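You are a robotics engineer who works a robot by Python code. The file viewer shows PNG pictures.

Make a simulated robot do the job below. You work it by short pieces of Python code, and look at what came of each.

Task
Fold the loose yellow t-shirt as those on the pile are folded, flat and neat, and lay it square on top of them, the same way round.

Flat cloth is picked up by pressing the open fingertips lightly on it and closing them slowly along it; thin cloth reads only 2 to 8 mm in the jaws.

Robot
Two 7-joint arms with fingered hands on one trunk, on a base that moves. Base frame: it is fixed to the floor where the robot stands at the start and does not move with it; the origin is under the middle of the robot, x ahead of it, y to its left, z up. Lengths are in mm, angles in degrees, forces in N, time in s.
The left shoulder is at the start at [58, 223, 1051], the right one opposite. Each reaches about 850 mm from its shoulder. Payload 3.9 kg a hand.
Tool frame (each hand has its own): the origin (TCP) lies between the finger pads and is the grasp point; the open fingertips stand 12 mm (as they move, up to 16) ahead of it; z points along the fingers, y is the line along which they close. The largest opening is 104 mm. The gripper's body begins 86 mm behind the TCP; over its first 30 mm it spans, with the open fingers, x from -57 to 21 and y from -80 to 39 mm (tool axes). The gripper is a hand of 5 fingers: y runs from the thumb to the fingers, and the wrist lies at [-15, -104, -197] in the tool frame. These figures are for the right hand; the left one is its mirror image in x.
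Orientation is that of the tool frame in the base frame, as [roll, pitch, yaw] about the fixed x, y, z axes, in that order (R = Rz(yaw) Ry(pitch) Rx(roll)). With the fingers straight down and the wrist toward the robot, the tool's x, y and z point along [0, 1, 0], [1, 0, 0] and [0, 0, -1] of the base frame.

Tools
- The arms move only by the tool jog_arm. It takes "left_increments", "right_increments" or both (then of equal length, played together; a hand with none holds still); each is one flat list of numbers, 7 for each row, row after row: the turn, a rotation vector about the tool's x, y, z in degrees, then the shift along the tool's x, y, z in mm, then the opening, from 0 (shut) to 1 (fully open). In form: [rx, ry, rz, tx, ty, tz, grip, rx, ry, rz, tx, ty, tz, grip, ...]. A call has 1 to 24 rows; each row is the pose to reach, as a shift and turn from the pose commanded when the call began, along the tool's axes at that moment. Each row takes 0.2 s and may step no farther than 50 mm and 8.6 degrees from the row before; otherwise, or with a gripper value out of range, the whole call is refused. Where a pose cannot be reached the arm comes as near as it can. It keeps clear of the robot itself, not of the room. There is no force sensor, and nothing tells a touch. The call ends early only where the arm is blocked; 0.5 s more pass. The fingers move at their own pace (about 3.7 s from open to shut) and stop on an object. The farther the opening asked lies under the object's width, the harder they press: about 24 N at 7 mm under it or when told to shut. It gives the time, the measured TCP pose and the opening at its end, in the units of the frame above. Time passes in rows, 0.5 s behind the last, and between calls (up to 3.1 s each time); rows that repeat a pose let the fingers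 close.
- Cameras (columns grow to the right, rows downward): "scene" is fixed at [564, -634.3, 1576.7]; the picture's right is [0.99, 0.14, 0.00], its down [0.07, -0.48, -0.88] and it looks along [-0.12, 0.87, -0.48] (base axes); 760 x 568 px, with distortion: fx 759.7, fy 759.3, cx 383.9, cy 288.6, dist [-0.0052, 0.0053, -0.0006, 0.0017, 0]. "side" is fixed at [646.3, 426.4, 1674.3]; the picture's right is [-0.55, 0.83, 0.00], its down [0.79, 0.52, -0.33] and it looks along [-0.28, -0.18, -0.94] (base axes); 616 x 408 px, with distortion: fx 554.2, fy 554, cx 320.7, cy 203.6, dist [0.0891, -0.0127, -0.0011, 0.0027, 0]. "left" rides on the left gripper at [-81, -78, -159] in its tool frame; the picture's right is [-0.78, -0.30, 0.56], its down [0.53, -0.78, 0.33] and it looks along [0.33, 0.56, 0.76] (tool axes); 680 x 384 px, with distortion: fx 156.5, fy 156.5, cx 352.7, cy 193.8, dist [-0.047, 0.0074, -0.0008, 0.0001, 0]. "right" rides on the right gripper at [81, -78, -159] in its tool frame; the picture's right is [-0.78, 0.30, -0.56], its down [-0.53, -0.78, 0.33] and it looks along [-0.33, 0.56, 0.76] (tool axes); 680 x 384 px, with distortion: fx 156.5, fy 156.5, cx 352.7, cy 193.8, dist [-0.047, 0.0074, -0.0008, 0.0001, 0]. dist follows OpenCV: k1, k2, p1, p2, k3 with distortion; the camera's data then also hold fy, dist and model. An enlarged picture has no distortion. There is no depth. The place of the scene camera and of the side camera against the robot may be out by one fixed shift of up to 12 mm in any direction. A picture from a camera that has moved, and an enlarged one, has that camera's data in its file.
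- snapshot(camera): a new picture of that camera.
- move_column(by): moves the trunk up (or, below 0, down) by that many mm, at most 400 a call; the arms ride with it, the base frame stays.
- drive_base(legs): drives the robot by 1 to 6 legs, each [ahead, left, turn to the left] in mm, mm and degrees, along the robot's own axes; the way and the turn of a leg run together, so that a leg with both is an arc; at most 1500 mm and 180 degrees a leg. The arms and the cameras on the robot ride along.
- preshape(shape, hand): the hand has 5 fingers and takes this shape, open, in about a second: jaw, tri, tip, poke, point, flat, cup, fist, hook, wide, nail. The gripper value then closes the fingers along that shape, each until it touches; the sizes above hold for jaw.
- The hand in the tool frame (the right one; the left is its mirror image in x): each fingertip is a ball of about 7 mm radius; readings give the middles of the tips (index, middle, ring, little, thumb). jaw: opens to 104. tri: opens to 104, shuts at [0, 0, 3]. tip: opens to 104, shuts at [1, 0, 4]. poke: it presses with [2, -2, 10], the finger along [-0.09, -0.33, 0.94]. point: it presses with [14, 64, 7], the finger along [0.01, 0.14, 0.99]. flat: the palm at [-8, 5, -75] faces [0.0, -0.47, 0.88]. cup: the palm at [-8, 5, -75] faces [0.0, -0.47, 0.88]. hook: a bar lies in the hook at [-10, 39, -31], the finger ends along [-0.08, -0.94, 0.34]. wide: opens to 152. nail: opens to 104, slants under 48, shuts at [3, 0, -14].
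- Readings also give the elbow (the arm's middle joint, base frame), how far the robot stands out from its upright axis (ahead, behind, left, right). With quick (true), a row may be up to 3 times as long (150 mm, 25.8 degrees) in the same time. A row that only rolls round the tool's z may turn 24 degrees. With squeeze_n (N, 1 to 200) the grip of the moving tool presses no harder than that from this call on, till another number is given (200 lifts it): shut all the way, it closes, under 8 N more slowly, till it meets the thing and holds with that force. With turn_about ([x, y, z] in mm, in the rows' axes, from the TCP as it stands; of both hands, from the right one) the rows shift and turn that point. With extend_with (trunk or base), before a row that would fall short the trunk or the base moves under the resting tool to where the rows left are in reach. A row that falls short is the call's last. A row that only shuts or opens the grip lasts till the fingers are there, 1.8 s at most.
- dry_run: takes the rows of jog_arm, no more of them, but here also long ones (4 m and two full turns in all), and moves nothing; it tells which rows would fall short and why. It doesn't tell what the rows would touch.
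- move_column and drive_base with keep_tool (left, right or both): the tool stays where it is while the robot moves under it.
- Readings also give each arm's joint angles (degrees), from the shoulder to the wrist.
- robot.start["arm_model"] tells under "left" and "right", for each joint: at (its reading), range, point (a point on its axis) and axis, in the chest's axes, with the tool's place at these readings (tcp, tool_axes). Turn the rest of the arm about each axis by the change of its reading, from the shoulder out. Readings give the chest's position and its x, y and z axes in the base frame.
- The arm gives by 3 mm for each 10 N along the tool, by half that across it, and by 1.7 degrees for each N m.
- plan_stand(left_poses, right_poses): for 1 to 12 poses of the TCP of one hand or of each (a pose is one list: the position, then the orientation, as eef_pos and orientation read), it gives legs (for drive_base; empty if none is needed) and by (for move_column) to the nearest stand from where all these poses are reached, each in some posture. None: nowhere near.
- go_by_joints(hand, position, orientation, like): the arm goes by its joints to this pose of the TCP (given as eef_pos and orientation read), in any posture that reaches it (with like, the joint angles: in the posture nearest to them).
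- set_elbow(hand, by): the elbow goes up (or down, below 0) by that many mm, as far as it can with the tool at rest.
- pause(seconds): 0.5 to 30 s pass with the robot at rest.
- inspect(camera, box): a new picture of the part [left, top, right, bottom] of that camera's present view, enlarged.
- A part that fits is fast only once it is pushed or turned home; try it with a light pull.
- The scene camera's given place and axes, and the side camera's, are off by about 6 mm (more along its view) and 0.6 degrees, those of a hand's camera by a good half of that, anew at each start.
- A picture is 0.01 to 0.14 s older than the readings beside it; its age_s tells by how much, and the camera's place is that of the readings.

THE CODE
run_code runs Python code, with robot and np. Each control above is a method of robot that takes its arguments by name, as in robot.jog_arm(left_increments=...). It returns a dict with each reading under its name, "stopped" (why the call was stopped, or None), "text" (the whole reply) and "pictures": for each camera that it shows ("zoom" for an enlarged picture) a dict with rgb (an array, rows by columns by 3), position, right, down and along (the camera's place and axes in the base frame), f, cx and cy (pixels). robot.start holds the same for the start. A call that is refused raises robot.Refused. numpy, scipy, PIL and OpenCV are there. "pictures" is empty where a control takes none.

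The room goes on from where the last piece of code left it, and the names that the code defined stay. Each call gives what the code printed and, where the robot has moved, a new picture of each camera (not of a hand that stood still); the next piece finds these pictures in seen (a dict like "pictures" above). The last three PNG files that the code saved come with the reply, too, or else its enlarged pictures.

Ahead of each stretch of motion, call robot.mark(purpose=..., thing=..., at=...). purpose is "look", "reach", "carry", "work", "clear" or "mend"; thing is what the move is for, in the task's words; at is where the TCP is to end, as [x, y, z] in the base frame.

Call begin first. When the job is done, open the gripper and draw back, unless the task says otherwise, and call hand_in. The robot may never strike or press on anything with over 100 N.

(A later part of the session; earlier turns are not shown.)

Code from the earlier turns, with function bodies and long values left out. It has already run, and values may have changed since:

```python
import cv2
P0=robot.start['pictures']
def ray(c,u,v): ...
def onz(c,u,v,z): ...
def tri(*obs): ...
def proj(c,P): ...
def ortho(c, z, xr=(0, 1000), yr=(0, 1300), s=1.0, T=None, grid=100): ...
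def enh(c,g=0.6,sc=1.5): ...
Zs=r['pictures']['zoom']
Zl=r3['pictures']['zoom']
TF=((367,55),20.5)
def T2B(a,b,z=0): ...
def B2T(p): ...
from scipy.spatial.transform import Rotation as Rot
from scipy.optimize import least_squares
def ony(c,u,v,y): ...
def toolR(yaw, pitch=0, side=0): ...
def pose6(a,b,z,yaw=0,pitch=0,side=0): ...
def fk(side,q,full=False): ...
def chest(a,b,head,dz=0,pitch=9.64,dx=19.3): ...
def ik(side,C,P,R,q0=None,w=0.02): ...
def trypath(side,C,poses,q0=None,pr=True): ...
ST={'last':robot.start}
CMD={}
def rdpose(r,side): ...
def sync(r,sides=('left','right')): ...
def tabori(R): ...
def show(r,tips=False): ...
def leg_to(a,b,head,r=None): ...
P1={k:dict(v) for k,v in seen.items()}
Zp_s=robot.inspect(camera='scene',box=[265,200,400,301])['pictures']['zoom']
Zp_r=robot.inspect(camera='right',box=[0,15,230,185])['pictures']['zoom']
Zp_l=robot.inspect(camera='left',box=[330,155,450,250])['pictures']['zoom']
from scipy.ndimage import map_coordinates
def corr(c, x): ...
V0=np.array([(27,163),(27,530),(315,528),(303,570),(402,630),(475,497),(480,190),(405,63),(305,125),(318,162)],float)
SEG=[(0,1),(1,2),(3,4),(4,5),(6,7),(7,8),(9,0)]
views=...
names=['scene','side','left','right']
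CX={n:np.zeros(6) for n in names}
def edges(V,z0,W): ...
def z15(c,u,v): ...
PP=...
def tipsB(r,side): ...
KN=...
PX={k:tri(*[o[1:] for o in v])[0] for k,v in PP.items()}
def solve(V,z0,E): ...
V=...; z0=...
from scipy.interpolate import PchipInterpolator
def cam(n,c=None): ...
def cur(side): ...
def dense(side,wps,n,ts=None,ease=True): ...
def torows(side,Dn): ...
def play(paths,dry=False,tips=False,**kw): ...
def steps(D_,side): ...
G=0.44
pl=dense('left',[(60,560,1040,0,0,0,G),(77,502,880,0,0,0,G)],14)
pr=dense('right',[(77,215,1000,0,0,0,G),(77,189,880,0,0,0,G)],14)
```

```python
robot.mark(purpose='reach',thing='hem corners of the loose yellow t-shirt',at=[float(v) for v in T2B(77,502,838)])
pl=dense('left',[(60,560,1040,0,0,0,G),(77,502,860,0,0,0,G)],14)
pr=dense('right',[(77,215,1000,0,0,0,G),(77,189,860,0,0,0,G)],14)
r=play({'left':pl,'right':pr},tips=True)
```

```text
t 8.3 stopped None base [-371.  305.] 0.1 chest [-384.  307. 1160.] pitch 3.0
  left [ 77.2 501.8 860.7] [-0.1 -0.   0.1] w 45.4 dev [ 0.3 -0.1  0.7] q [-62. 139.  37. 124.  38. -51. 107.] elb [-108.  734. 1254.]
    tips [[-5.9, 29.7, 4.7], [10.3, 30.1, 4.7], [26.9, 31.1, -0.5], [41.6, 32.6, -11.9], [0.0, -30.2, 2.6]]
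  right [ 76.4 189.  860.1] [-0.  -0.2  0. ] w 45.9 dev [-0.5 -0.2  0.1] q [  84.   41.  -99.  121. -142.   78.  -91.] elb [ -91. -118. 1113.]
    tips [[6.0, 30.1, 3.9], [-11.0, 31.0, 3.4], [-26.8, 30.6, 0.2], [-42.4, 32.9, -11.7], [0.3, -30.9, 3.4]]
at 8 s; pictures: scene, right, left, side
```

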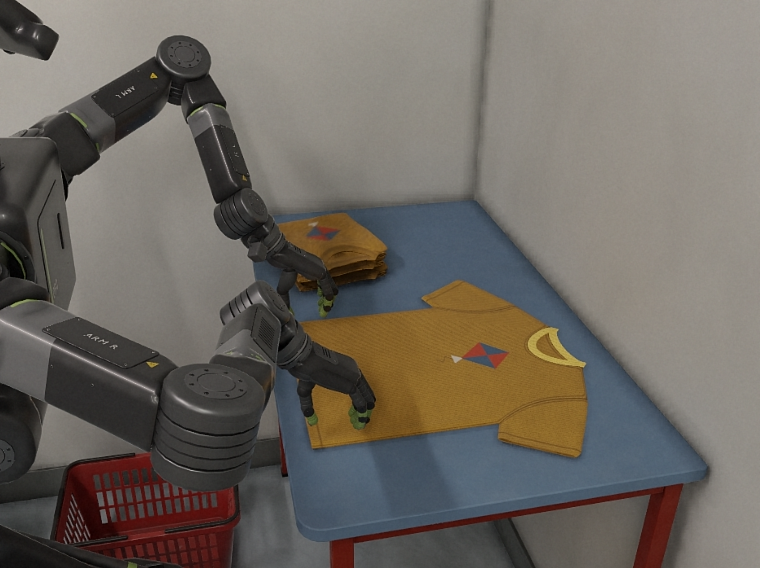

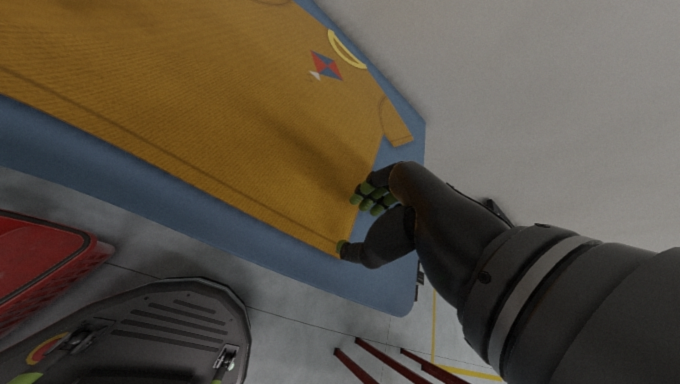

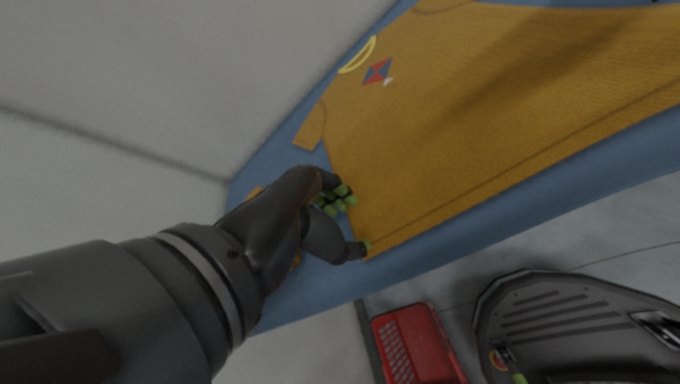

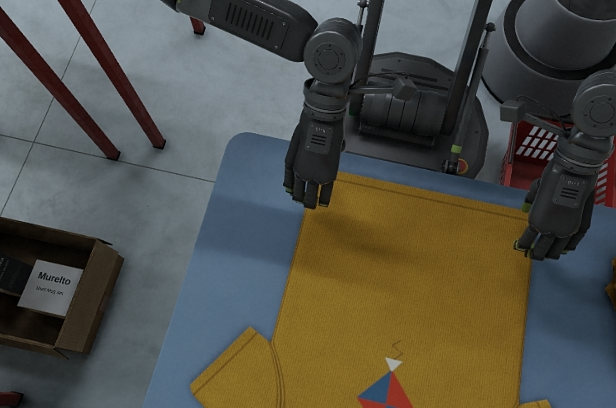

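```python
def chest_now(r=None):
    r=r or ST['last'];return np.array(r['chest position']),np.array(r['chest axes']).T
C=chest_now();qL=np.array(ST['last']['left_joint angles']);qR=np.array(ST['last']['right_joint angles'])
P,R=fk('left',qL);print(B2T(C[1]@P+C[0]))
for z in (960,1000):
  qa,e,er,pts=ik('left',C,T2B(77,502,z),toolR(0),qL);print(qa.round(),e)
  for like in ([84,41,-99,121,38,-78,89],[50,40,-40,130,36,-105,50]):
    qb,e,er,pts=ik('left',C,T2B(77,502,z),toolR(0),like);print(qb.round(),e)
    for t in np.linspace(0,1,6):
        P,R,pts=fk('left',qa*(1-t)+qb*t,True);print('   ',B2T(C[1]@P+C[0]).round(),tabori(C[1]@R).round(),B2T(C[1]@pts[3]+C[0]).round())
# does the present branch reach the lay-down?
trypath('left',chest(-180,290,0,103,3,-14),[(320,434,1020,0,5),(490,434,840,0,0)],qL)
for n in ('left','right'):
    ortho(cam(n),825,xr=(-30,200),yr=(100,600),s=2,T=TF,grid=50).save(n+'.png')
```

```text
[ 76.10016655 500.6512325  861.51316321]
[-45. 136.  38. 127.  60. -51.  93.] 0.00437708597091525
[ 94.  57. -92. 127.  55. -77.  74.] 0.0032065141165963746
    [ 77. 502. 960.] [0. 0. 0.] [-153.  745. 1313.]
    [  73.  677. 1009.] [22.  7.  2.] [-269.  807. 1312.]
    [ 37. 739. 986.] [35.  4. -6.] [-337.  846. 1240.]
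    [ 40. 687. 943.] [ 32.  -3. -13.] [-322.  855. 1153.]
    [ 64. 580. 936.] [ 17.  -4. -13.] [-241.  836. 1117.]
    [ 77. 502. 960.] [0. 0. 0.] [-152.  793. 1163.]
[  48.   42.  -36.  127.   40. -103.   50.] 0.0006092413149287881
    [ 77. 502. 960.] [0. 0. 0.] [-153.  745. 1313.]
    [  82.  662. 1005.] [17.  8.  5.] [-253.  814. 1288.]
    [ 47. 740. 991.] [29.  7.  3.] [-316.  851. 1207.]
    [ 36. 722. 946.] [29.  2. -0.] [-317.  850. 1102.]
    [ 57. 629. 927.] [19. -2. -3.] [-254.  811. 1020.]
    [ 77. 502. 960.] [0. 0. 0.] [-155.  739.  995.]
[-41. 134.  42. 126.  69. -54.  85.] 0.005963338115865542
[ 98.  57. -88. 126.  61. -81.  71.] 0.0037911016531024435
    [  77.  502. 1000.] [0. 0. 0.] [-171.  754. 1321.]
    [  70.  667. 1042.] [22.  6. -0.] [-283.  812. 1310.]
    [  39.  724. 1018.] [33.  2. -8.] [-341.  847. 1234.]
    [ 45. 674. 979.] [ 30.  -4. -15.] [-318.  855. 1151.]
    [ 66. 574. 975.] [ 15.  -5. -14.] [-236.  835. 1124.]
    [  77.  502. 1000.] [0. 0. 0.] [-152.  792. 1177.]
[  54.   40.  -34.  126.   44. -109.   50.] 0.0010235077784421002
    [  77.  502. 1000.] [0. 0. 0.] [-171.  754. 1321.]
    [  76.  659. 1040.] [18.  7.  4.] [-268.  820. 1286.]
    [  44.  734. 1021.] [29.  6.  1.] [-322.  853. 1198.]
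    [ 37. 713. 977.] [29. -0. -3.] [-310.  848. 1095.]
    [ 59. 622. 963.] [18. -3. -5.] [-236.  806. 1022.]
    [  77.  502. 1000.] [0. 0. 0.] [-134.  731. 1012.]
left (320, 434, 1020, 0, 5) err 0 0 [-45. 145.  48. 117.  67. -54.  90.] elb [  60.  687. 1333.] wr [ 199.  449. 1207.]
left (490, 434, 840, 0, 0) err 89 11 [-66. 147.  40.  90.  55. -24.  88.] elb [ 113.  678. 1246.] wr [ 310.  527. 1072.]
at 8 s; pictures: left.png, right.png
```

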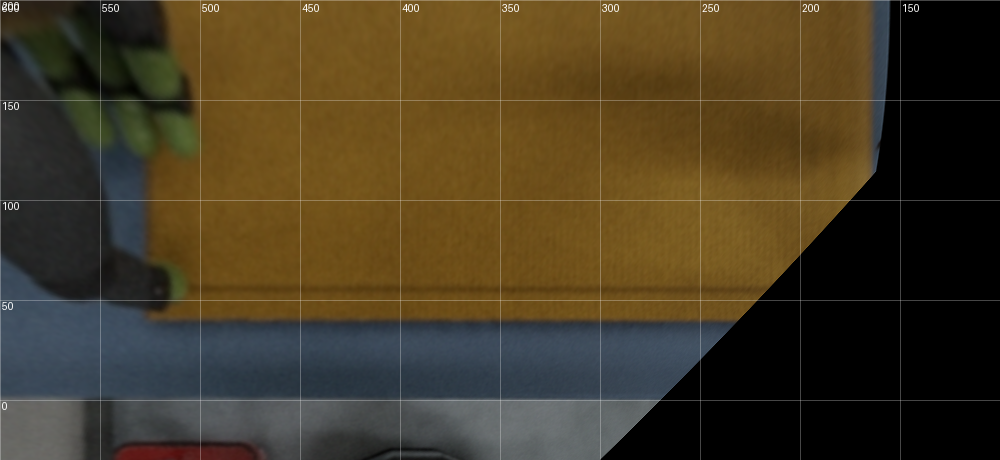

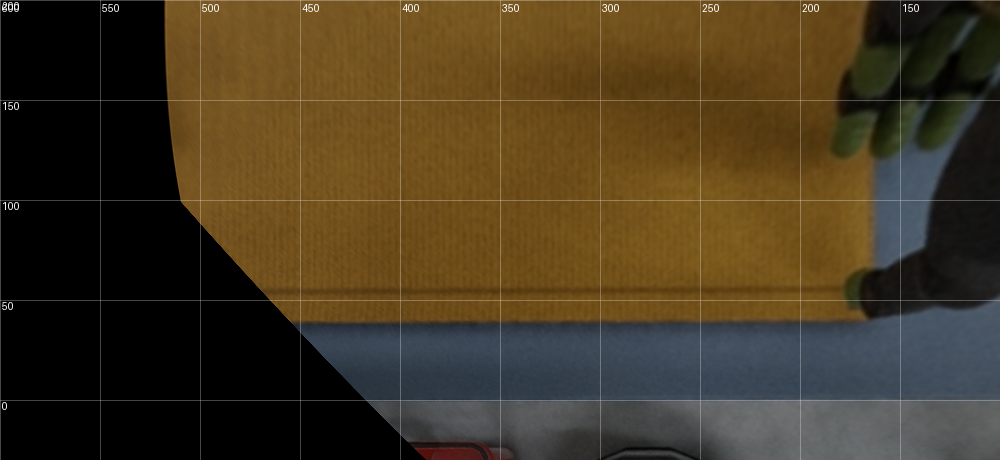

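```python
qa,e,er,pts=ik('left',C,T2B(60,590,1000),toolR(10),qL)
qb,e,er,pts=ik('left',C,T2B(77,510,960),toolR(0),[80,45,-80,125,45,-85,70]);print(qa.round(),qb.round())
for t in np.linspace(0,1,6):
    P,R,pts=fk('left',qa*(1-t)+qb*t,True);print('   ',B2T(C[1]@P+C[0]).round(),tabori(C[1]@R).round(),B2T(C[1]@pts[3]+C[0]).round())
robot.mark(purpose='mend',thing='left arm posture, to reach across the t-shirt',at=[float(v) for v in T2B(77,510,960)])
r=play({'left':dense('left',[(72,520,930,2,0,0,G),(60,590,1000,10,0,0,G)],6)})
p6=pose6(77,510,960)
try:
    r=robot.go_by_joints(hand='left',position=[float(v) for v in p6[:3]],orientation=[float(v) for v in p6[3:]],like=[float(v) for v in qb])
    CMD['left'][:2]=[T2B(77,510,960),toolR(0)];show(r)
except robot.Refused as e: print(e)
```

```text
[-34. 119.  36. 129.  67. -61.  80.] [ 81.  58. -76. 127.  53. -82.  68.]
    [  60.  590. 1000.] [10.  0.  0.] [-232.  810. 1282.]
    [  43.  684. 1003.] [23.  2. -1.] [-303.  840. 1249.]
    [ 29. 703. 975.] [29. -1. -6.] [-329.  855. 1184.]
    [ 39. 657. 946.] [ 24.  -4. -10.] [-302.  851. 1122.]
    [ 60. 579. 942.] [ 13.  -4. -10.] [-235.  831. 1096.]
    [ 77. 510. 960.] [0. 0. 0.] [-159.  796. 1124.]
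t 10.7 stopped None base [-371.  305.] 0.1 chest [-385.  307. 1160.] pitch 3.0
  left [  60.1  589.2 1000.8] [10.1  0.1 -0.1] w 45.4 dev [ 0.4 -0.7  0.8] q [-28. 125.  27. 129.  68. -54.  84.] elb [-233.  794. 1316.]
  right [ 76.4 189.3 860.3] [-0.  -0.2  0. ] w 45.9 dev [-0.6  0.1  0.3] q [  84.   41.  -99.  121. -142.   78.  -91.] elb [ -91. -118. 1113.]
t 14.7 stopped None base [-371.  305.] 0.1 chest [-384.  307. 1159.] pitch 3.0
  left [ 77.1 509.9 959.5] [ 0.1 -0.4 -0. ] w 45.4 dev [ 0.2 -0.1 -0.5] q [ 79.  57. -73. 127.  53. -84.  68.] elb [-156.  795. 1116.]
  right [ 76.6 189.2 860.5] [-0.  -0.2  0. ] w 45.9 dev [-0.4  0.1  0.5] q [  84.   41.  -99.  121. -142.   78.  -91.] elb [ -91. -118. 1113.]
at 15 s; pictures: scene, left, side
```

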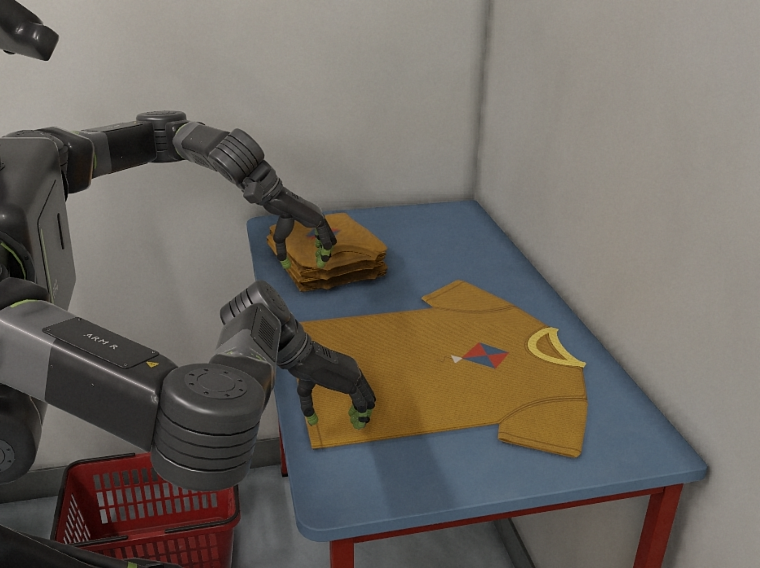

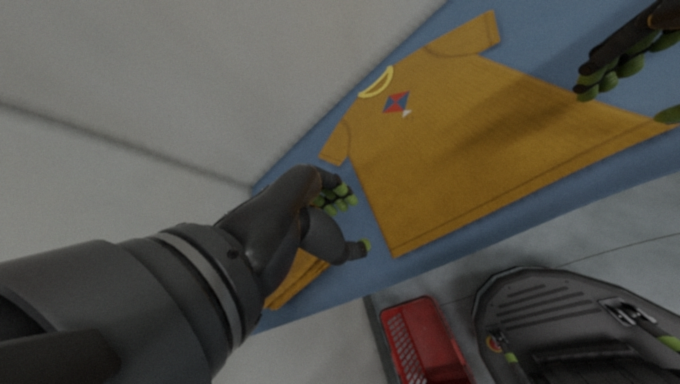

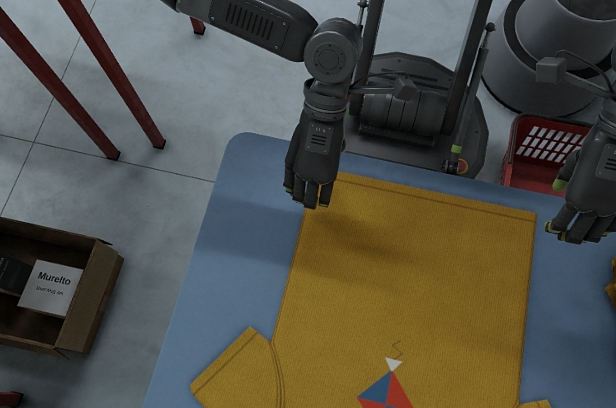

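```python
robot.mark(purpose='reach',thing='hem corners of the loose yellow t-shirt',at=[float(v) for v in T2B(77,502,834)])
r=play({'left':dense('left',[(77,503,880,0,0,0,G),(77,502,838,0,0,0,G)],7),'right':dense('right',[(77,189,838,0,0,0,G)],7)},tips=True)
r=play({'left':dense('left',[(77,502,835,0,0,0,G)],1),'right':dense('right',[(77,189,835,0,0,0,G)],1)},tips=True)
```

```text
t 16.8 stopped None base [-371.  305.] 0.1 chest [-385.  307. 1160.] pitch 3.0
  left [ 76.5 501.6 837.6] [ 0.1 -0.3 -0.2] w 45.4 dev [-0.3 -0.6 -0.4] q [ 65.  55. -82. 122.  34. -73.  74.] elb [-163.  786. 1064.]
    tips [[-5.9, 29.7, 4.7], [10.3, 30.1, 4.7], [26.9, 31.1, -0.5], [41.6, 32.6, -11.9], [0.0, -30.2, 2.6]]
  right [ 76.5 189.7 838.2] [-0.  -0.2  0. ] w 45.9 dev [-0.7  0.5  0.2] q [  81.   41. -101.  120. -145.   76.  -90.] elb [ -91. -115. 1101.]
    tips [[6.0, 30.1, 3.9], [-11.0, 31.0, 3.4], [-26.8, 30.6, 0.2], [-42.4, 32.9, -11.7], [0.3, -30.9, 3.4]]
t 17.4 stopped None base [-371.  305.] 0.1 chest [-385.  307. 1160.] pitch 3.0
  left [ 77.  501.5 835.3] [ 0.1 -0.3 -0.1] w 45.4 dev [ 0.2 -0.5  0.3] q [ 64.  55. -82. 122.  33. -73.  74.] elb [-163.  786. 1063.]
    tips [[-5.9, 29.7, 4.7], [10.3, 30.1, 4.7], [26.9, 31.1, -0.5], [41.6, 32.6, -11.9], [0.0, -30.2, 2.6]]
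  right [ 76.6 189.2 835.9] [-0.  -0.1  0. ] w 45.9 dev [-0.4  0.   0.9] q [  81.   41. -101.  120. -145.   76.  -90.] elb [ -91. -115. 1100.]
    tips [[6.0, 30.1, 3.9], [-11.0, 31.0, 3.4], [-26.8, 30.6, 0.2], [-42.4, 32.9, -11.7], [0.3, -30.9, 3.4]]
at 17 s; pictures: scene, right, left, side
```

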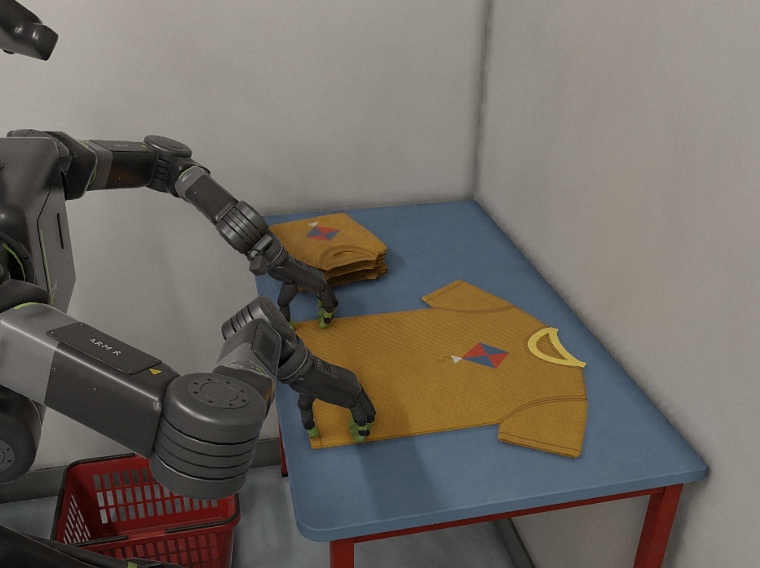

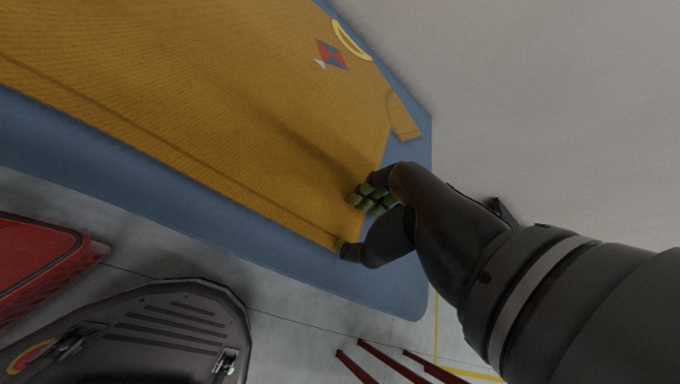

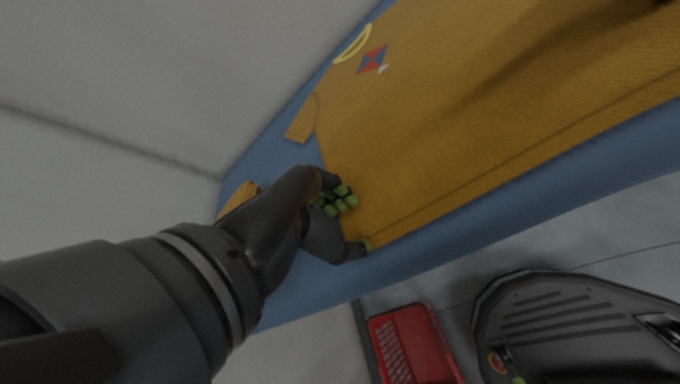

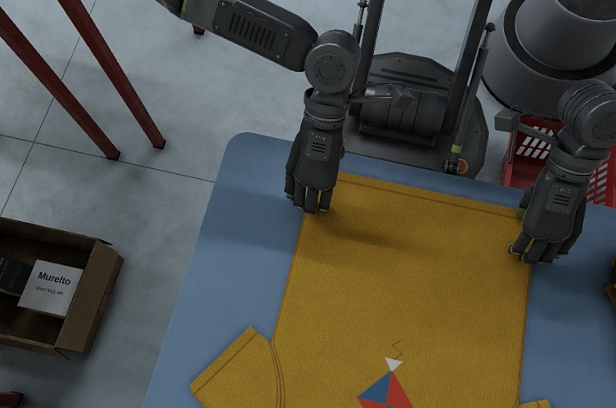

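```python
r=play({'left':dense('left',[(77,502,832,0,0,0,G)],1),'right':dense('right',[(77,189,832,0,0,0,G)],1)},tips=True)
def zoom(n,P,half=40,name=None,g=0.7,sc=1.0,asp=1.33):
    c=cam(n,robot.snapshot(camera=n)['pictures'][n]);u,v=proj(c,P)[0];H,W=c['rgb'].shape[:2]
    box=[max(0,u-half*asp),max(0,v-half),min(W,u+half*asp),min(H,v+half)]
    z=robot.inspect(camera=n,box=[int(x) for x in box])['pictures']['zoom']
    if name: enh(z,g,sc).save(name)
    return cam(n,z)
zoom('scene',T2B(77,189,835),35,'a.png');zoom('scene',T2B(77,502,835),35,'b.png');zoom('right',T2B(77,189,835),50,'c.png');
```

```text
t 18.1 stopped None base [-371.  305.] 0.1 chest [-385.  307. 1160.] pitch 2.9
  left [ 77.4 501.6 834.6] [ 0.1  0.2 -0.2] w 45.4 dev [ 0.5 -0.3  2.6] q [ 64.  55. -82. 122.  32. -73.  74.] elb [-164.  786. 1062.]
    tips [[-5.6, 28.9, 3.4], [10.3, 30.1, 4.7], [26.9, 31.1, -0.5], [41.6, 32.6, -11.9], [-1.0, -30.2, 3.5]]
  right [ 76.3 189.3 833.6] [-0.  -0.1  0. ] w 45.9 dev [-0.7  0.   1.6] q [  81.   41. -101.  119. -146.   76.  -90.] elb [ -91. -114. 1099.]
    tips [[6.0, 30.1, 3.9], [-11.0, 31.0, 3.4], [-26.8, 30.6, 0.2], [-42.4, 32.9, -11.7], [0.3, -30.9, 3.4]]
at 19 s; pictures: scene, side, a.png, b.png, c.png
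```

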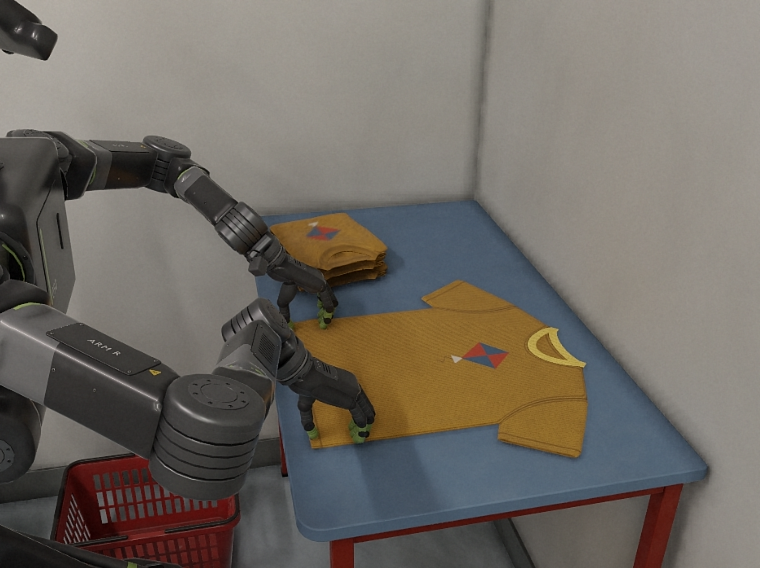

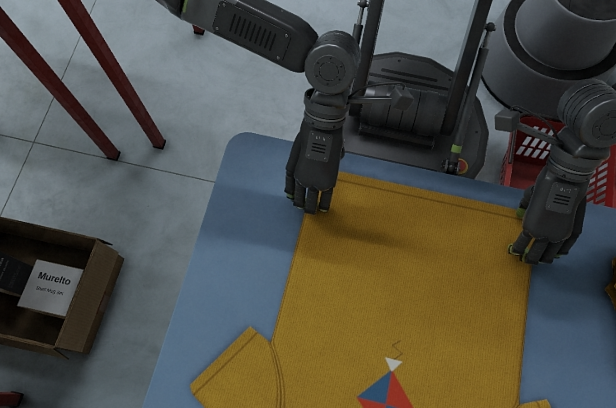

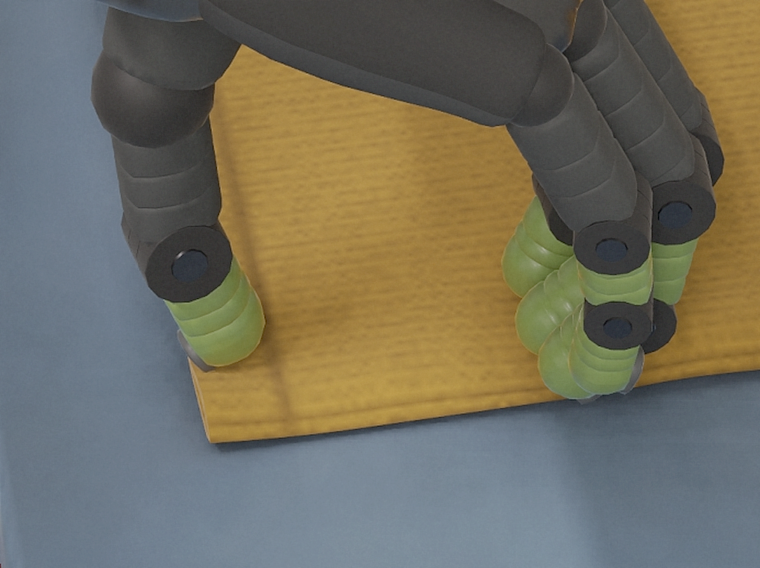

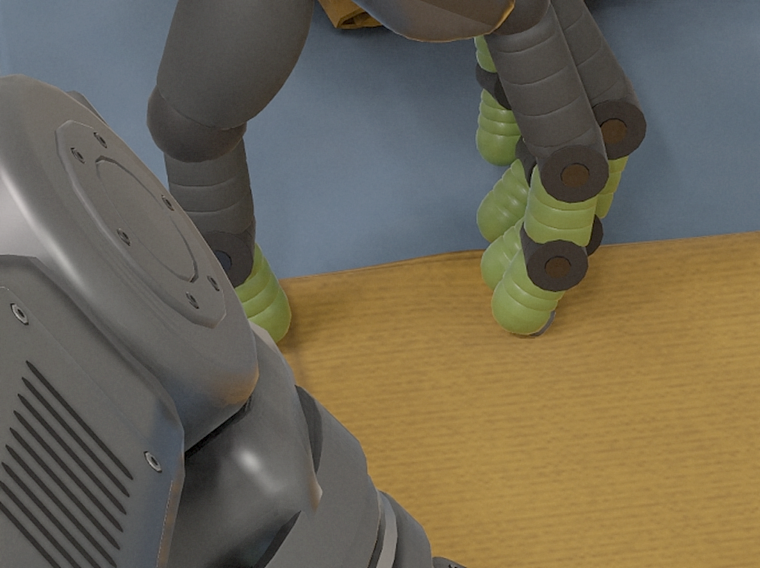

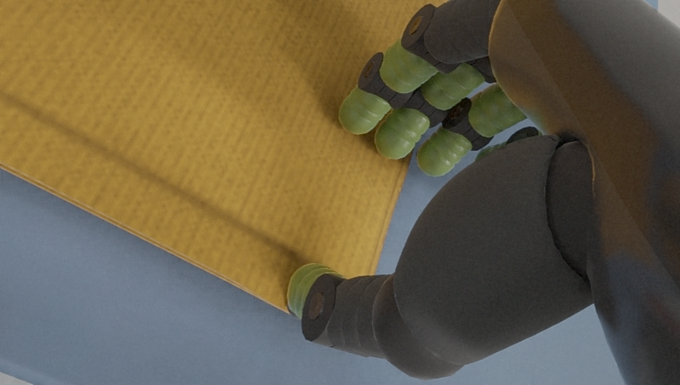

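```python
def closing(side,n=10,g1=0.0,hold=2,dz=0):
    w=cur(side);out=[]
    for k in range(1,n+1):
        v=w.copy();v[6]=w[6]+(g1-w[6])*k/n;v[2]+=dz*k/n;out.append(v)
    return np.array(out+[out[-1]]*hold)
r=play({'left':closing('left'),'right':closing('right',dz=-0.5)},tips=True)
zoom('scene',T2B(77,189,835),35,'a.png');zoom('left',T2B(77,502,835),50,'b.png');zoom('right',T2B(77,189,835),50,'c.png');
```

```text
t 22.5 stopped None base [-371.  305.] 0.1 chest [-385.  307. 1160.] pitch 2.9
  left [ 77.2 501.7 834.3] [ 0.1  0.2 -0.2] w 6.7 dev [ 0.3 -0.2  2.3] q [ 64.  55. -82. 122.  32. -73.  74.] elb [-164.  786. 1062.]
    tips [[-8.3, 10.7, 4.0], [10.6, 9.1, 2.1], [27.9, 5.4, -0.3], [42.0, 8.3, -12.8], [-2.1, -1.8, -0.1]]
  right [ 76.4 189.2 834.1] [-0.  -0.1 -0.1] w 7.0 dev [-0.6  0.   2.6] q [  81.   41. -101.  119. -146.   76.  -90.] elb [ -91. -115. 1099.]
    tips [[5.9, 12.6, 3.6], [-11.5, 11.6, 3.1], [-27.0, 7.4, -0.1], [-42.8, 8.8, -11.3], [1.9, -1.0, -0.2]]
at 23 s; pictures: scene, right, left, side, a.png, b.png, c.png
```

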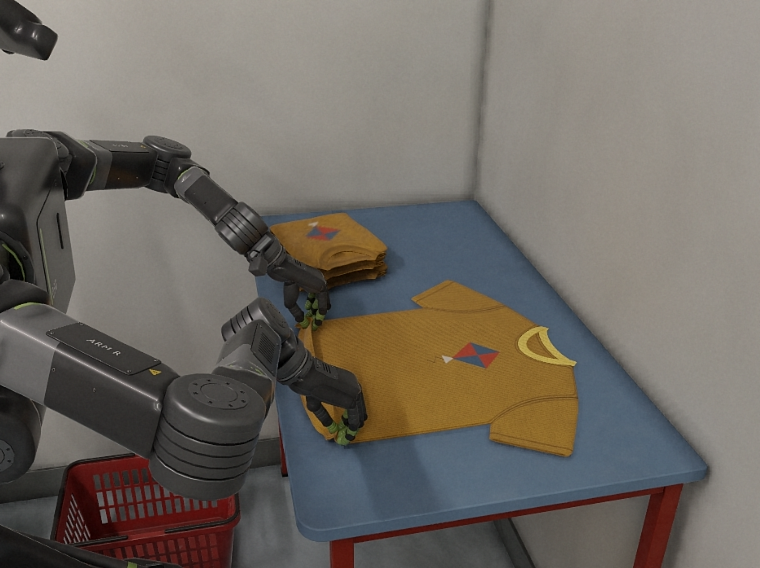

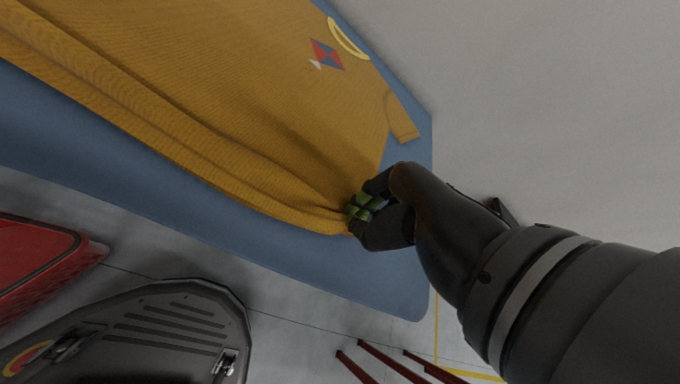

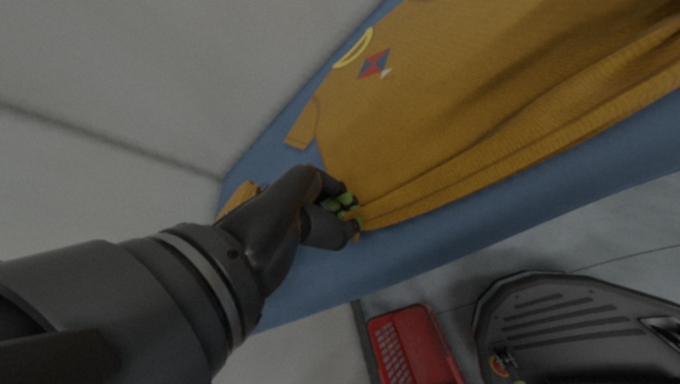

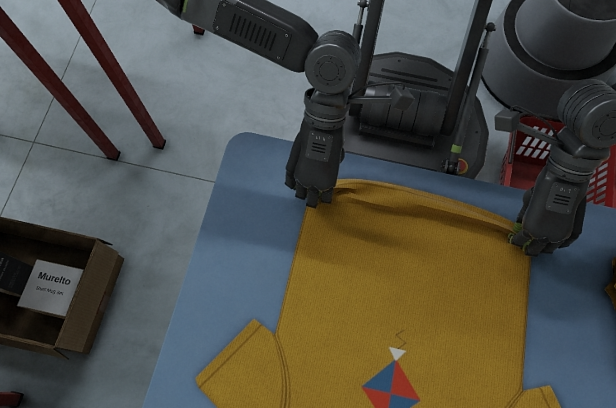

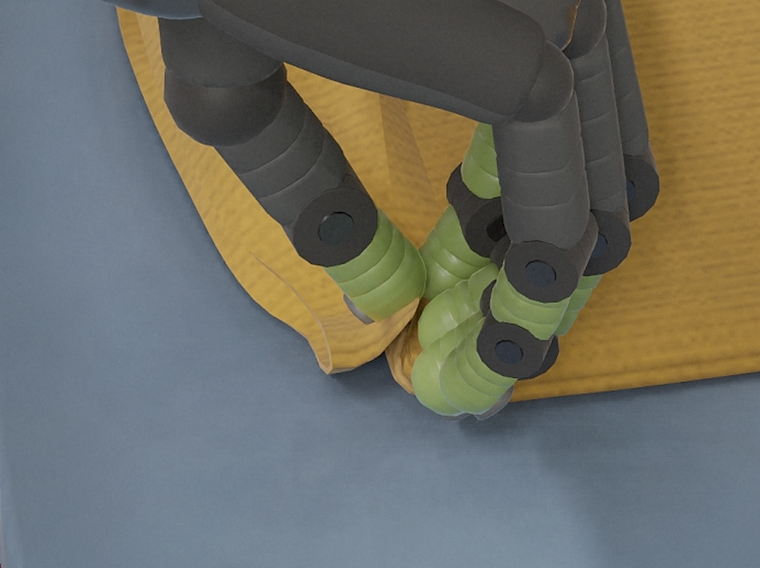

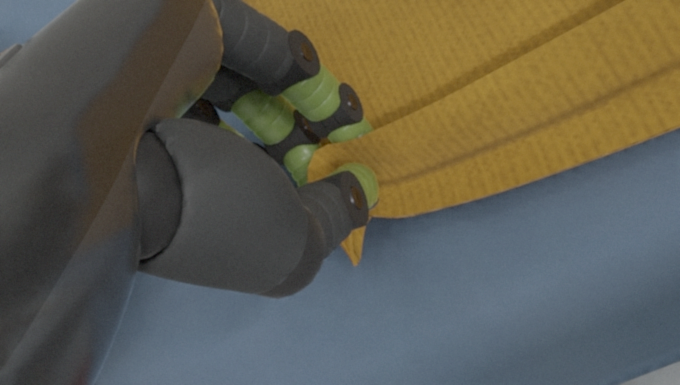

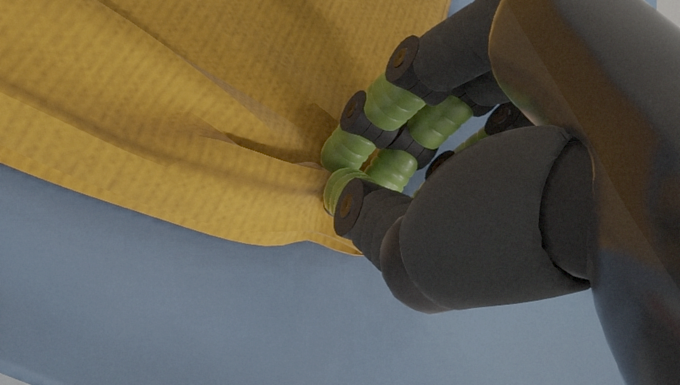

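```python
def both(wps,n,half=156,**kw):
    # wps: (a, b_centre, z, pitch, grip)
    return {'left':dense('left',[(w[0],w[1]+half,w[2],0,w[3],0,w[4]) for w in wps],n,**kw),'right':dense('right',[(w[0],w[1]-half,w[2],0,w[3],0,w[4]) for w in wps],n,**kw)}
robot.mark(purpose='work',thing='loose yellow t-shirt: turn it face down',at=[float(v) for v in T2B(95,490,990)])
r=play(both([(80,345.5,870,0,0),(95,340,990,5,0)],9),tips=True)
zoom('scene',T2B(95,184,960),70,'a.png');
```

```text
t 24.9 stopped None base [-371.  305.] 0.1 chest [-384.  307. 1159.] pitch 3.0
  left [ 94.9 495.7 989.8] [0.2 5.1 0. ] w 4.5 dev [ 0.  -0.4 -0.2] q [ 81.  54. -72. 127.  50. -86.  69.] elb [-142.  785. 1121.]
    tips [[-7.9, 12.1, 3.4], [11.3, 7.7, 3.3], [27.8, 5.3, -0.2], [42.0, 6.3, -12.5], [-1.9, -1.3, 0.7]]
  right [ 94.7 183.8 990.6] [-0.   4.9  0. ] w 1.7 dev [-0.2 -0.3  0.6] q [  98.   43.  -91.  124. -127.   84.  -97.] elb [ -95. -127. 1179.]
    tips [[6.6, 10.9, 5.2], [-11.6, 6.6, 2.9], [-27.5, 3.6, -0.3], [-42.4, 6.1, -12.0], [1.5, 3.6, -1.4]]
at 25 s; pictures: scene, right, left, side, a.png
```

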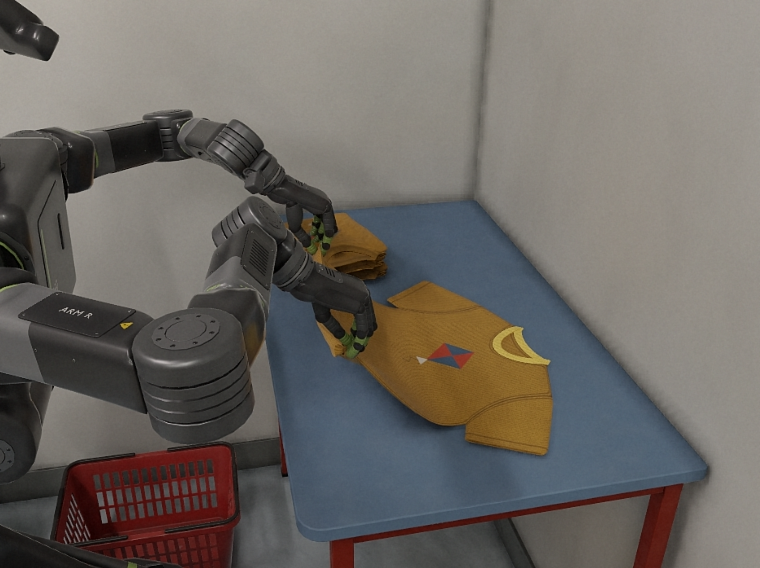

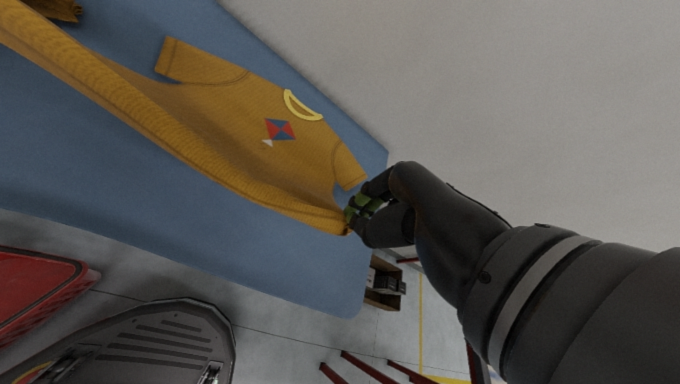

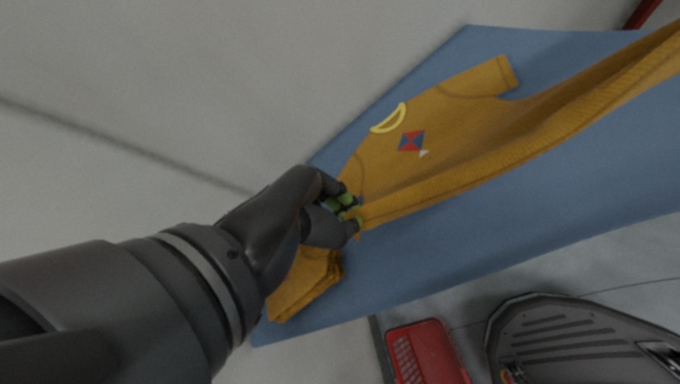

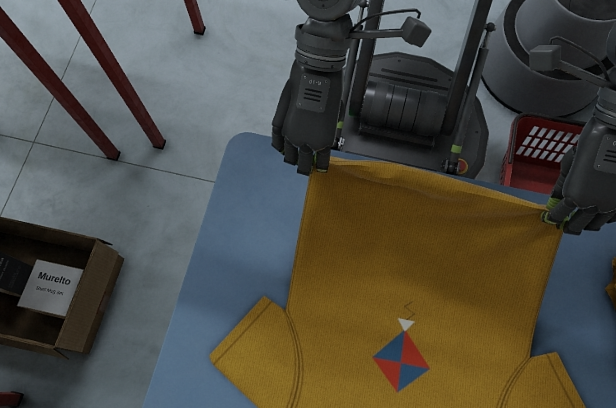

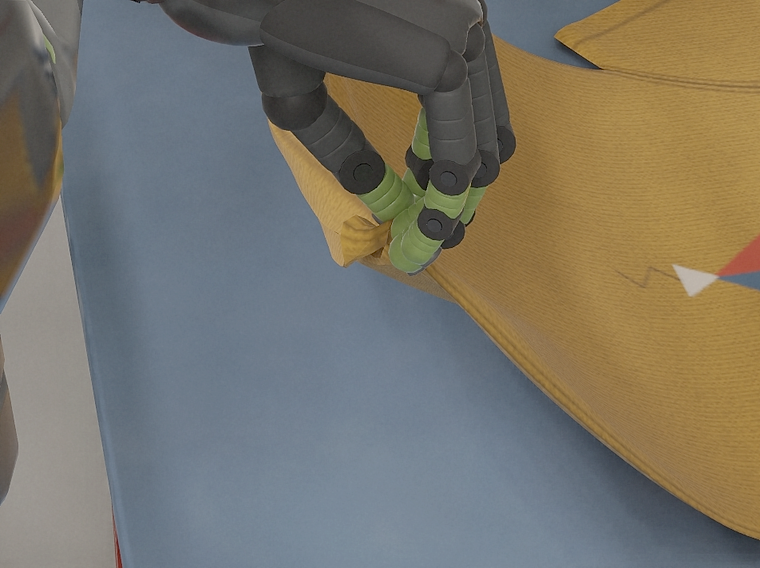

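```python
robot.mark(purpose='work',thing='loose yellow t-shirt: turn it face down',at=[float(v) for v in T2B(15,431,1310)])
p=both([(95,310,1090,12,0),(70,282,1210,25,0),(15,275,1310,36,0)],18)
print(steps(p['left'],'left'))
d=play(p,dry=True)
if 'every row is in reach' in d['text']: r=play(p,tips=True)
```

```text
(np.float64(24.5), np.float64(2.7))
every row is in reach
left fingertips at the last pose, as now bent (base frame): [[244.0, 461.0, 1314.0], [234.0, 477.0, 1312.0], [224.0, 491.0, 1313.0], [213.0, 503.0, 1323.0], [230.0, 462.0, 1309.0]]
right fingertips at the last pose, as now bent (base frame): [[348.0, 181.0, 1313.0], [350.0, 163.0, 1312.0], [352.0, 147.0, 1313.0], [352.0, 130.0, 1324.0], [341.0, 174.0, 1314.0]]
t 29.9 stopped None base [-371.  305.] 0.1 chest [-386.  306. 1160.] pitch 2.9
  left [  14.6  430.9 1310.1] [ 0.  36.  -0.2] w 4.2 dev [-0.3 -0.3  0.1] q [ 132.   42.  -70.  129.   68. -102.   80.] elb [-152.  736. 1325.]
    tips [[-7.9, 12.1, 3.4], [11.6, 7.8, 3.2], [27.7, 4.4, 0.0], [42.0, 6.3, -12.5], [-1.9, -1.3, 0.7]]
  right [  14.3  118.1 1310.4] [ 0.1 36.   0. ] w 0.0 dev [-0.4 -1.1  0.4] q [ 131.   55.  -68.  131. -109.   97. -109.] elb [-193. -176. 1290.]
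    tips [[8.3, -1.5, 0.6], [-10.5, 3.7, 1.8], [-27.5, 3.6, -0.3], [-42.4, 6.1, -12.0], [0.5, 13.5, -5.5]]
at 30 s; pictures: scene, right, left, side
```

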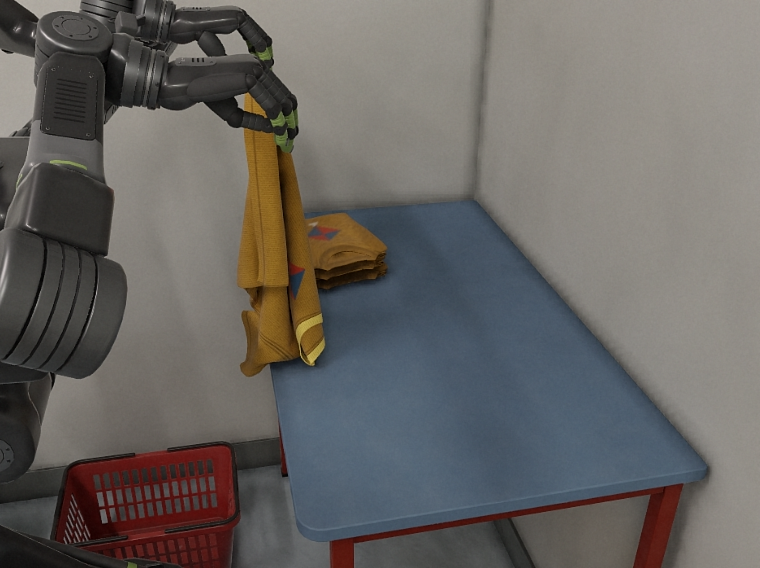

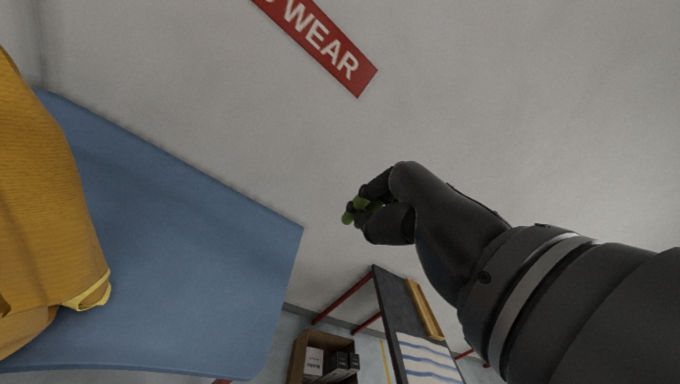

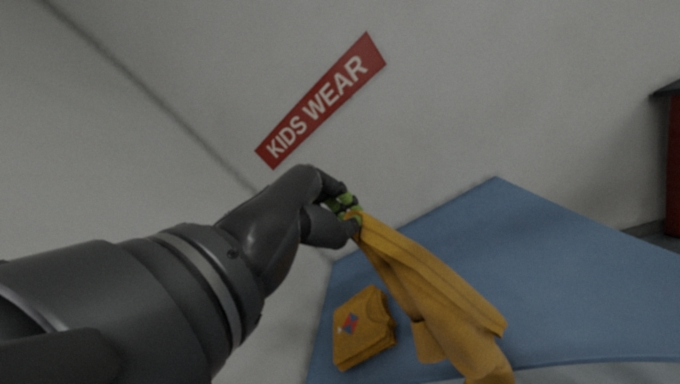

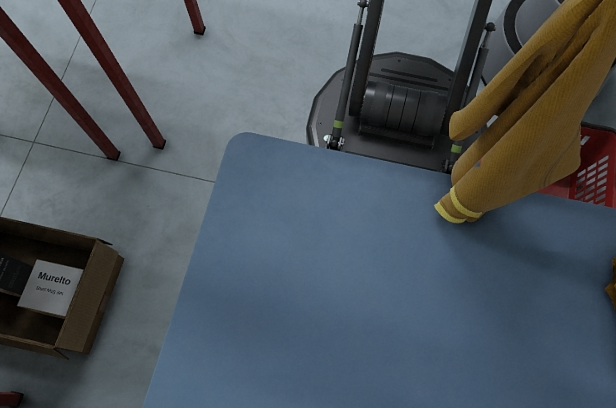

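```python
Za=cam('scene',robot.inspect(camera='scene',box=[170,200,400,390])['pictures']['zoom']);enh(Za,0.7,1.4).save('a.png')
Zb=cam('side',robot.inspect(camera='side',box=[400,0,616,240])['pictures']['zoom']);enh(Zb,0.6,1.6).save('b.png')
Zc=cam('left',robot.inspect(camera='left',box=[310,180,560,384])['pictures']['zoom']);enh(Zc,0.7,1.6).save('c.png')
```

```text
at 33 s; pictures: a.png, b.png, c.png
```

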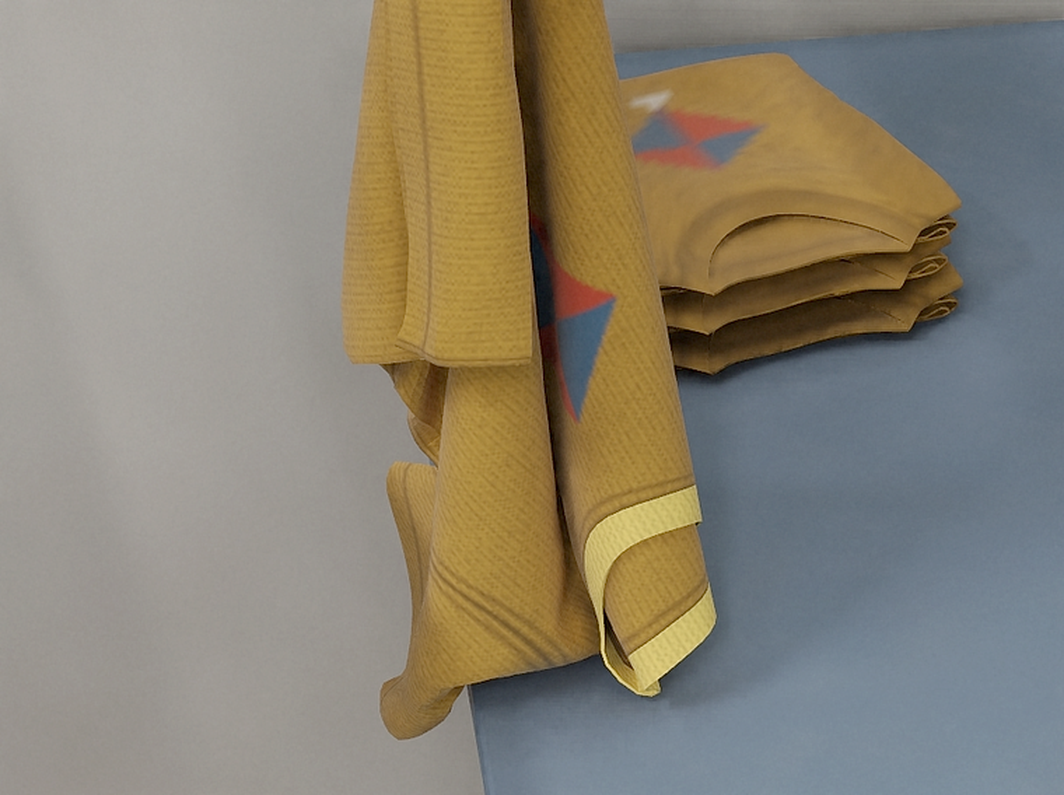

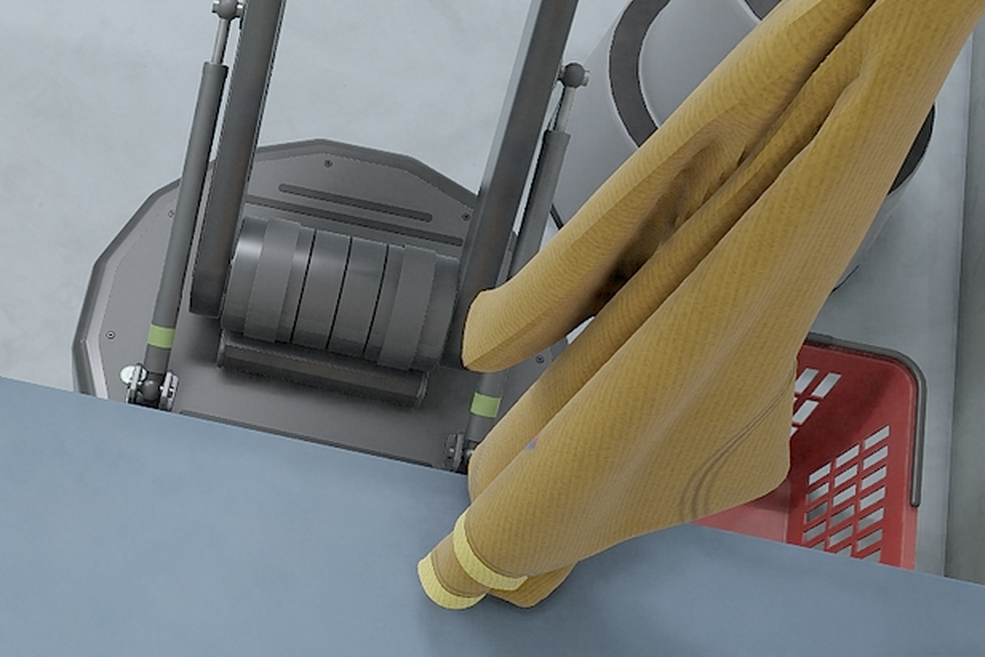

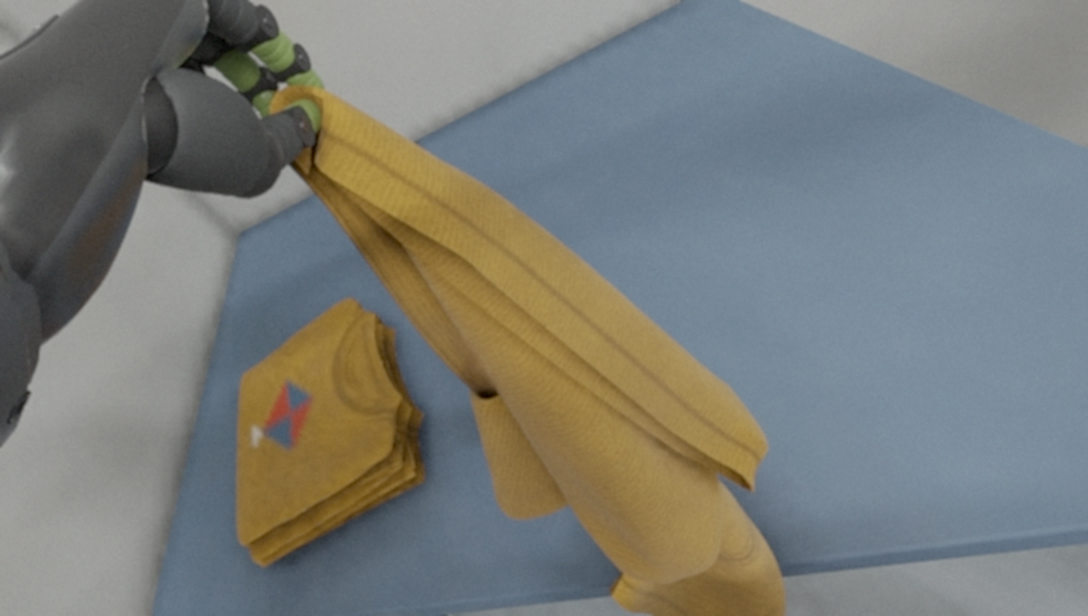

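```python
def zz(c,u,v,s): return (c,(u+.5)/s-.5,(v+.5)/s-.5)
def trT(*o):
    p,e=tri(*o);return B2T(p).round(1),e
print('corner',trT(zz(Za,397,342,1.4),zz(Zc,753,490,1.6)))
print('stitch end',trT(zz(Za,425,352,1.4),zz(Zc,760,462,1.6)))
print('fold bottom',trT(zz(Za,530,362,1.4),zz(Zb,464,367,1.6)))
print('fold bottom',trT(zz(Za,530,362,1.4),zz(Zc,768,447,1.6)))
print('corner',trT(zz(Za,397,342,1.4),zz(Zb,478,293,1.6)))
print('back fold',trT(zz(Za,348,358,1.4),zz(Zc,668,583,1.6)))
print('collar tip',trT(zz(Za,645,695,1.4),zz(Zb,420,565,1.6)))
print('sleeve tip',trT(zz(Za,400,738,1.4),zz(Zb,530,605,1.6)))
Zd=cam('right',robot.inspect(camera='right',box=[0,20,200,384])['pictures']['zoom']);enh(Zd,0.6,1.6).save('a.png')
Ze=cam('scene',robot.inspect(camera='scene',box=[215,220,325,310])['pictures']['zoom']);enh(Ze,0.7,1.4).save('b.png')
Zf=cam('left',robot.inspect(camera='left',box=[440,290,540,370])['pictures']['zoom']);enh(Zf,0.7,1.6).save('c.png')
```

```text
corner (array([ -19.9,  362.6, 1008. ]), [0.2, 0.2])
stitch end (array([ -10.4,  352. , 1008.3]), [0.3, 0.3])
fold bottom (array([  28.7,  345.3, 1003.2]), [0.5, 0.5])
fold bottom (array([ 14.2, 345.8, 997.3]), [15.2, 15.2])
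corner (array([ -14.8,  347.1, 1011.8]), [6.6, 6.6])
back fold (array([-36.9, 429.2, 967.5]), [0.4, 0.4])
collar tip (array([ 68.9, 363.2, 833.8]), [0.9, 0.9])
sleeve tip (array([  4. , 463.2, 734.8]), [37.9, 37.9])
at 33 s; pictures: a.png, b.png, c.png
```

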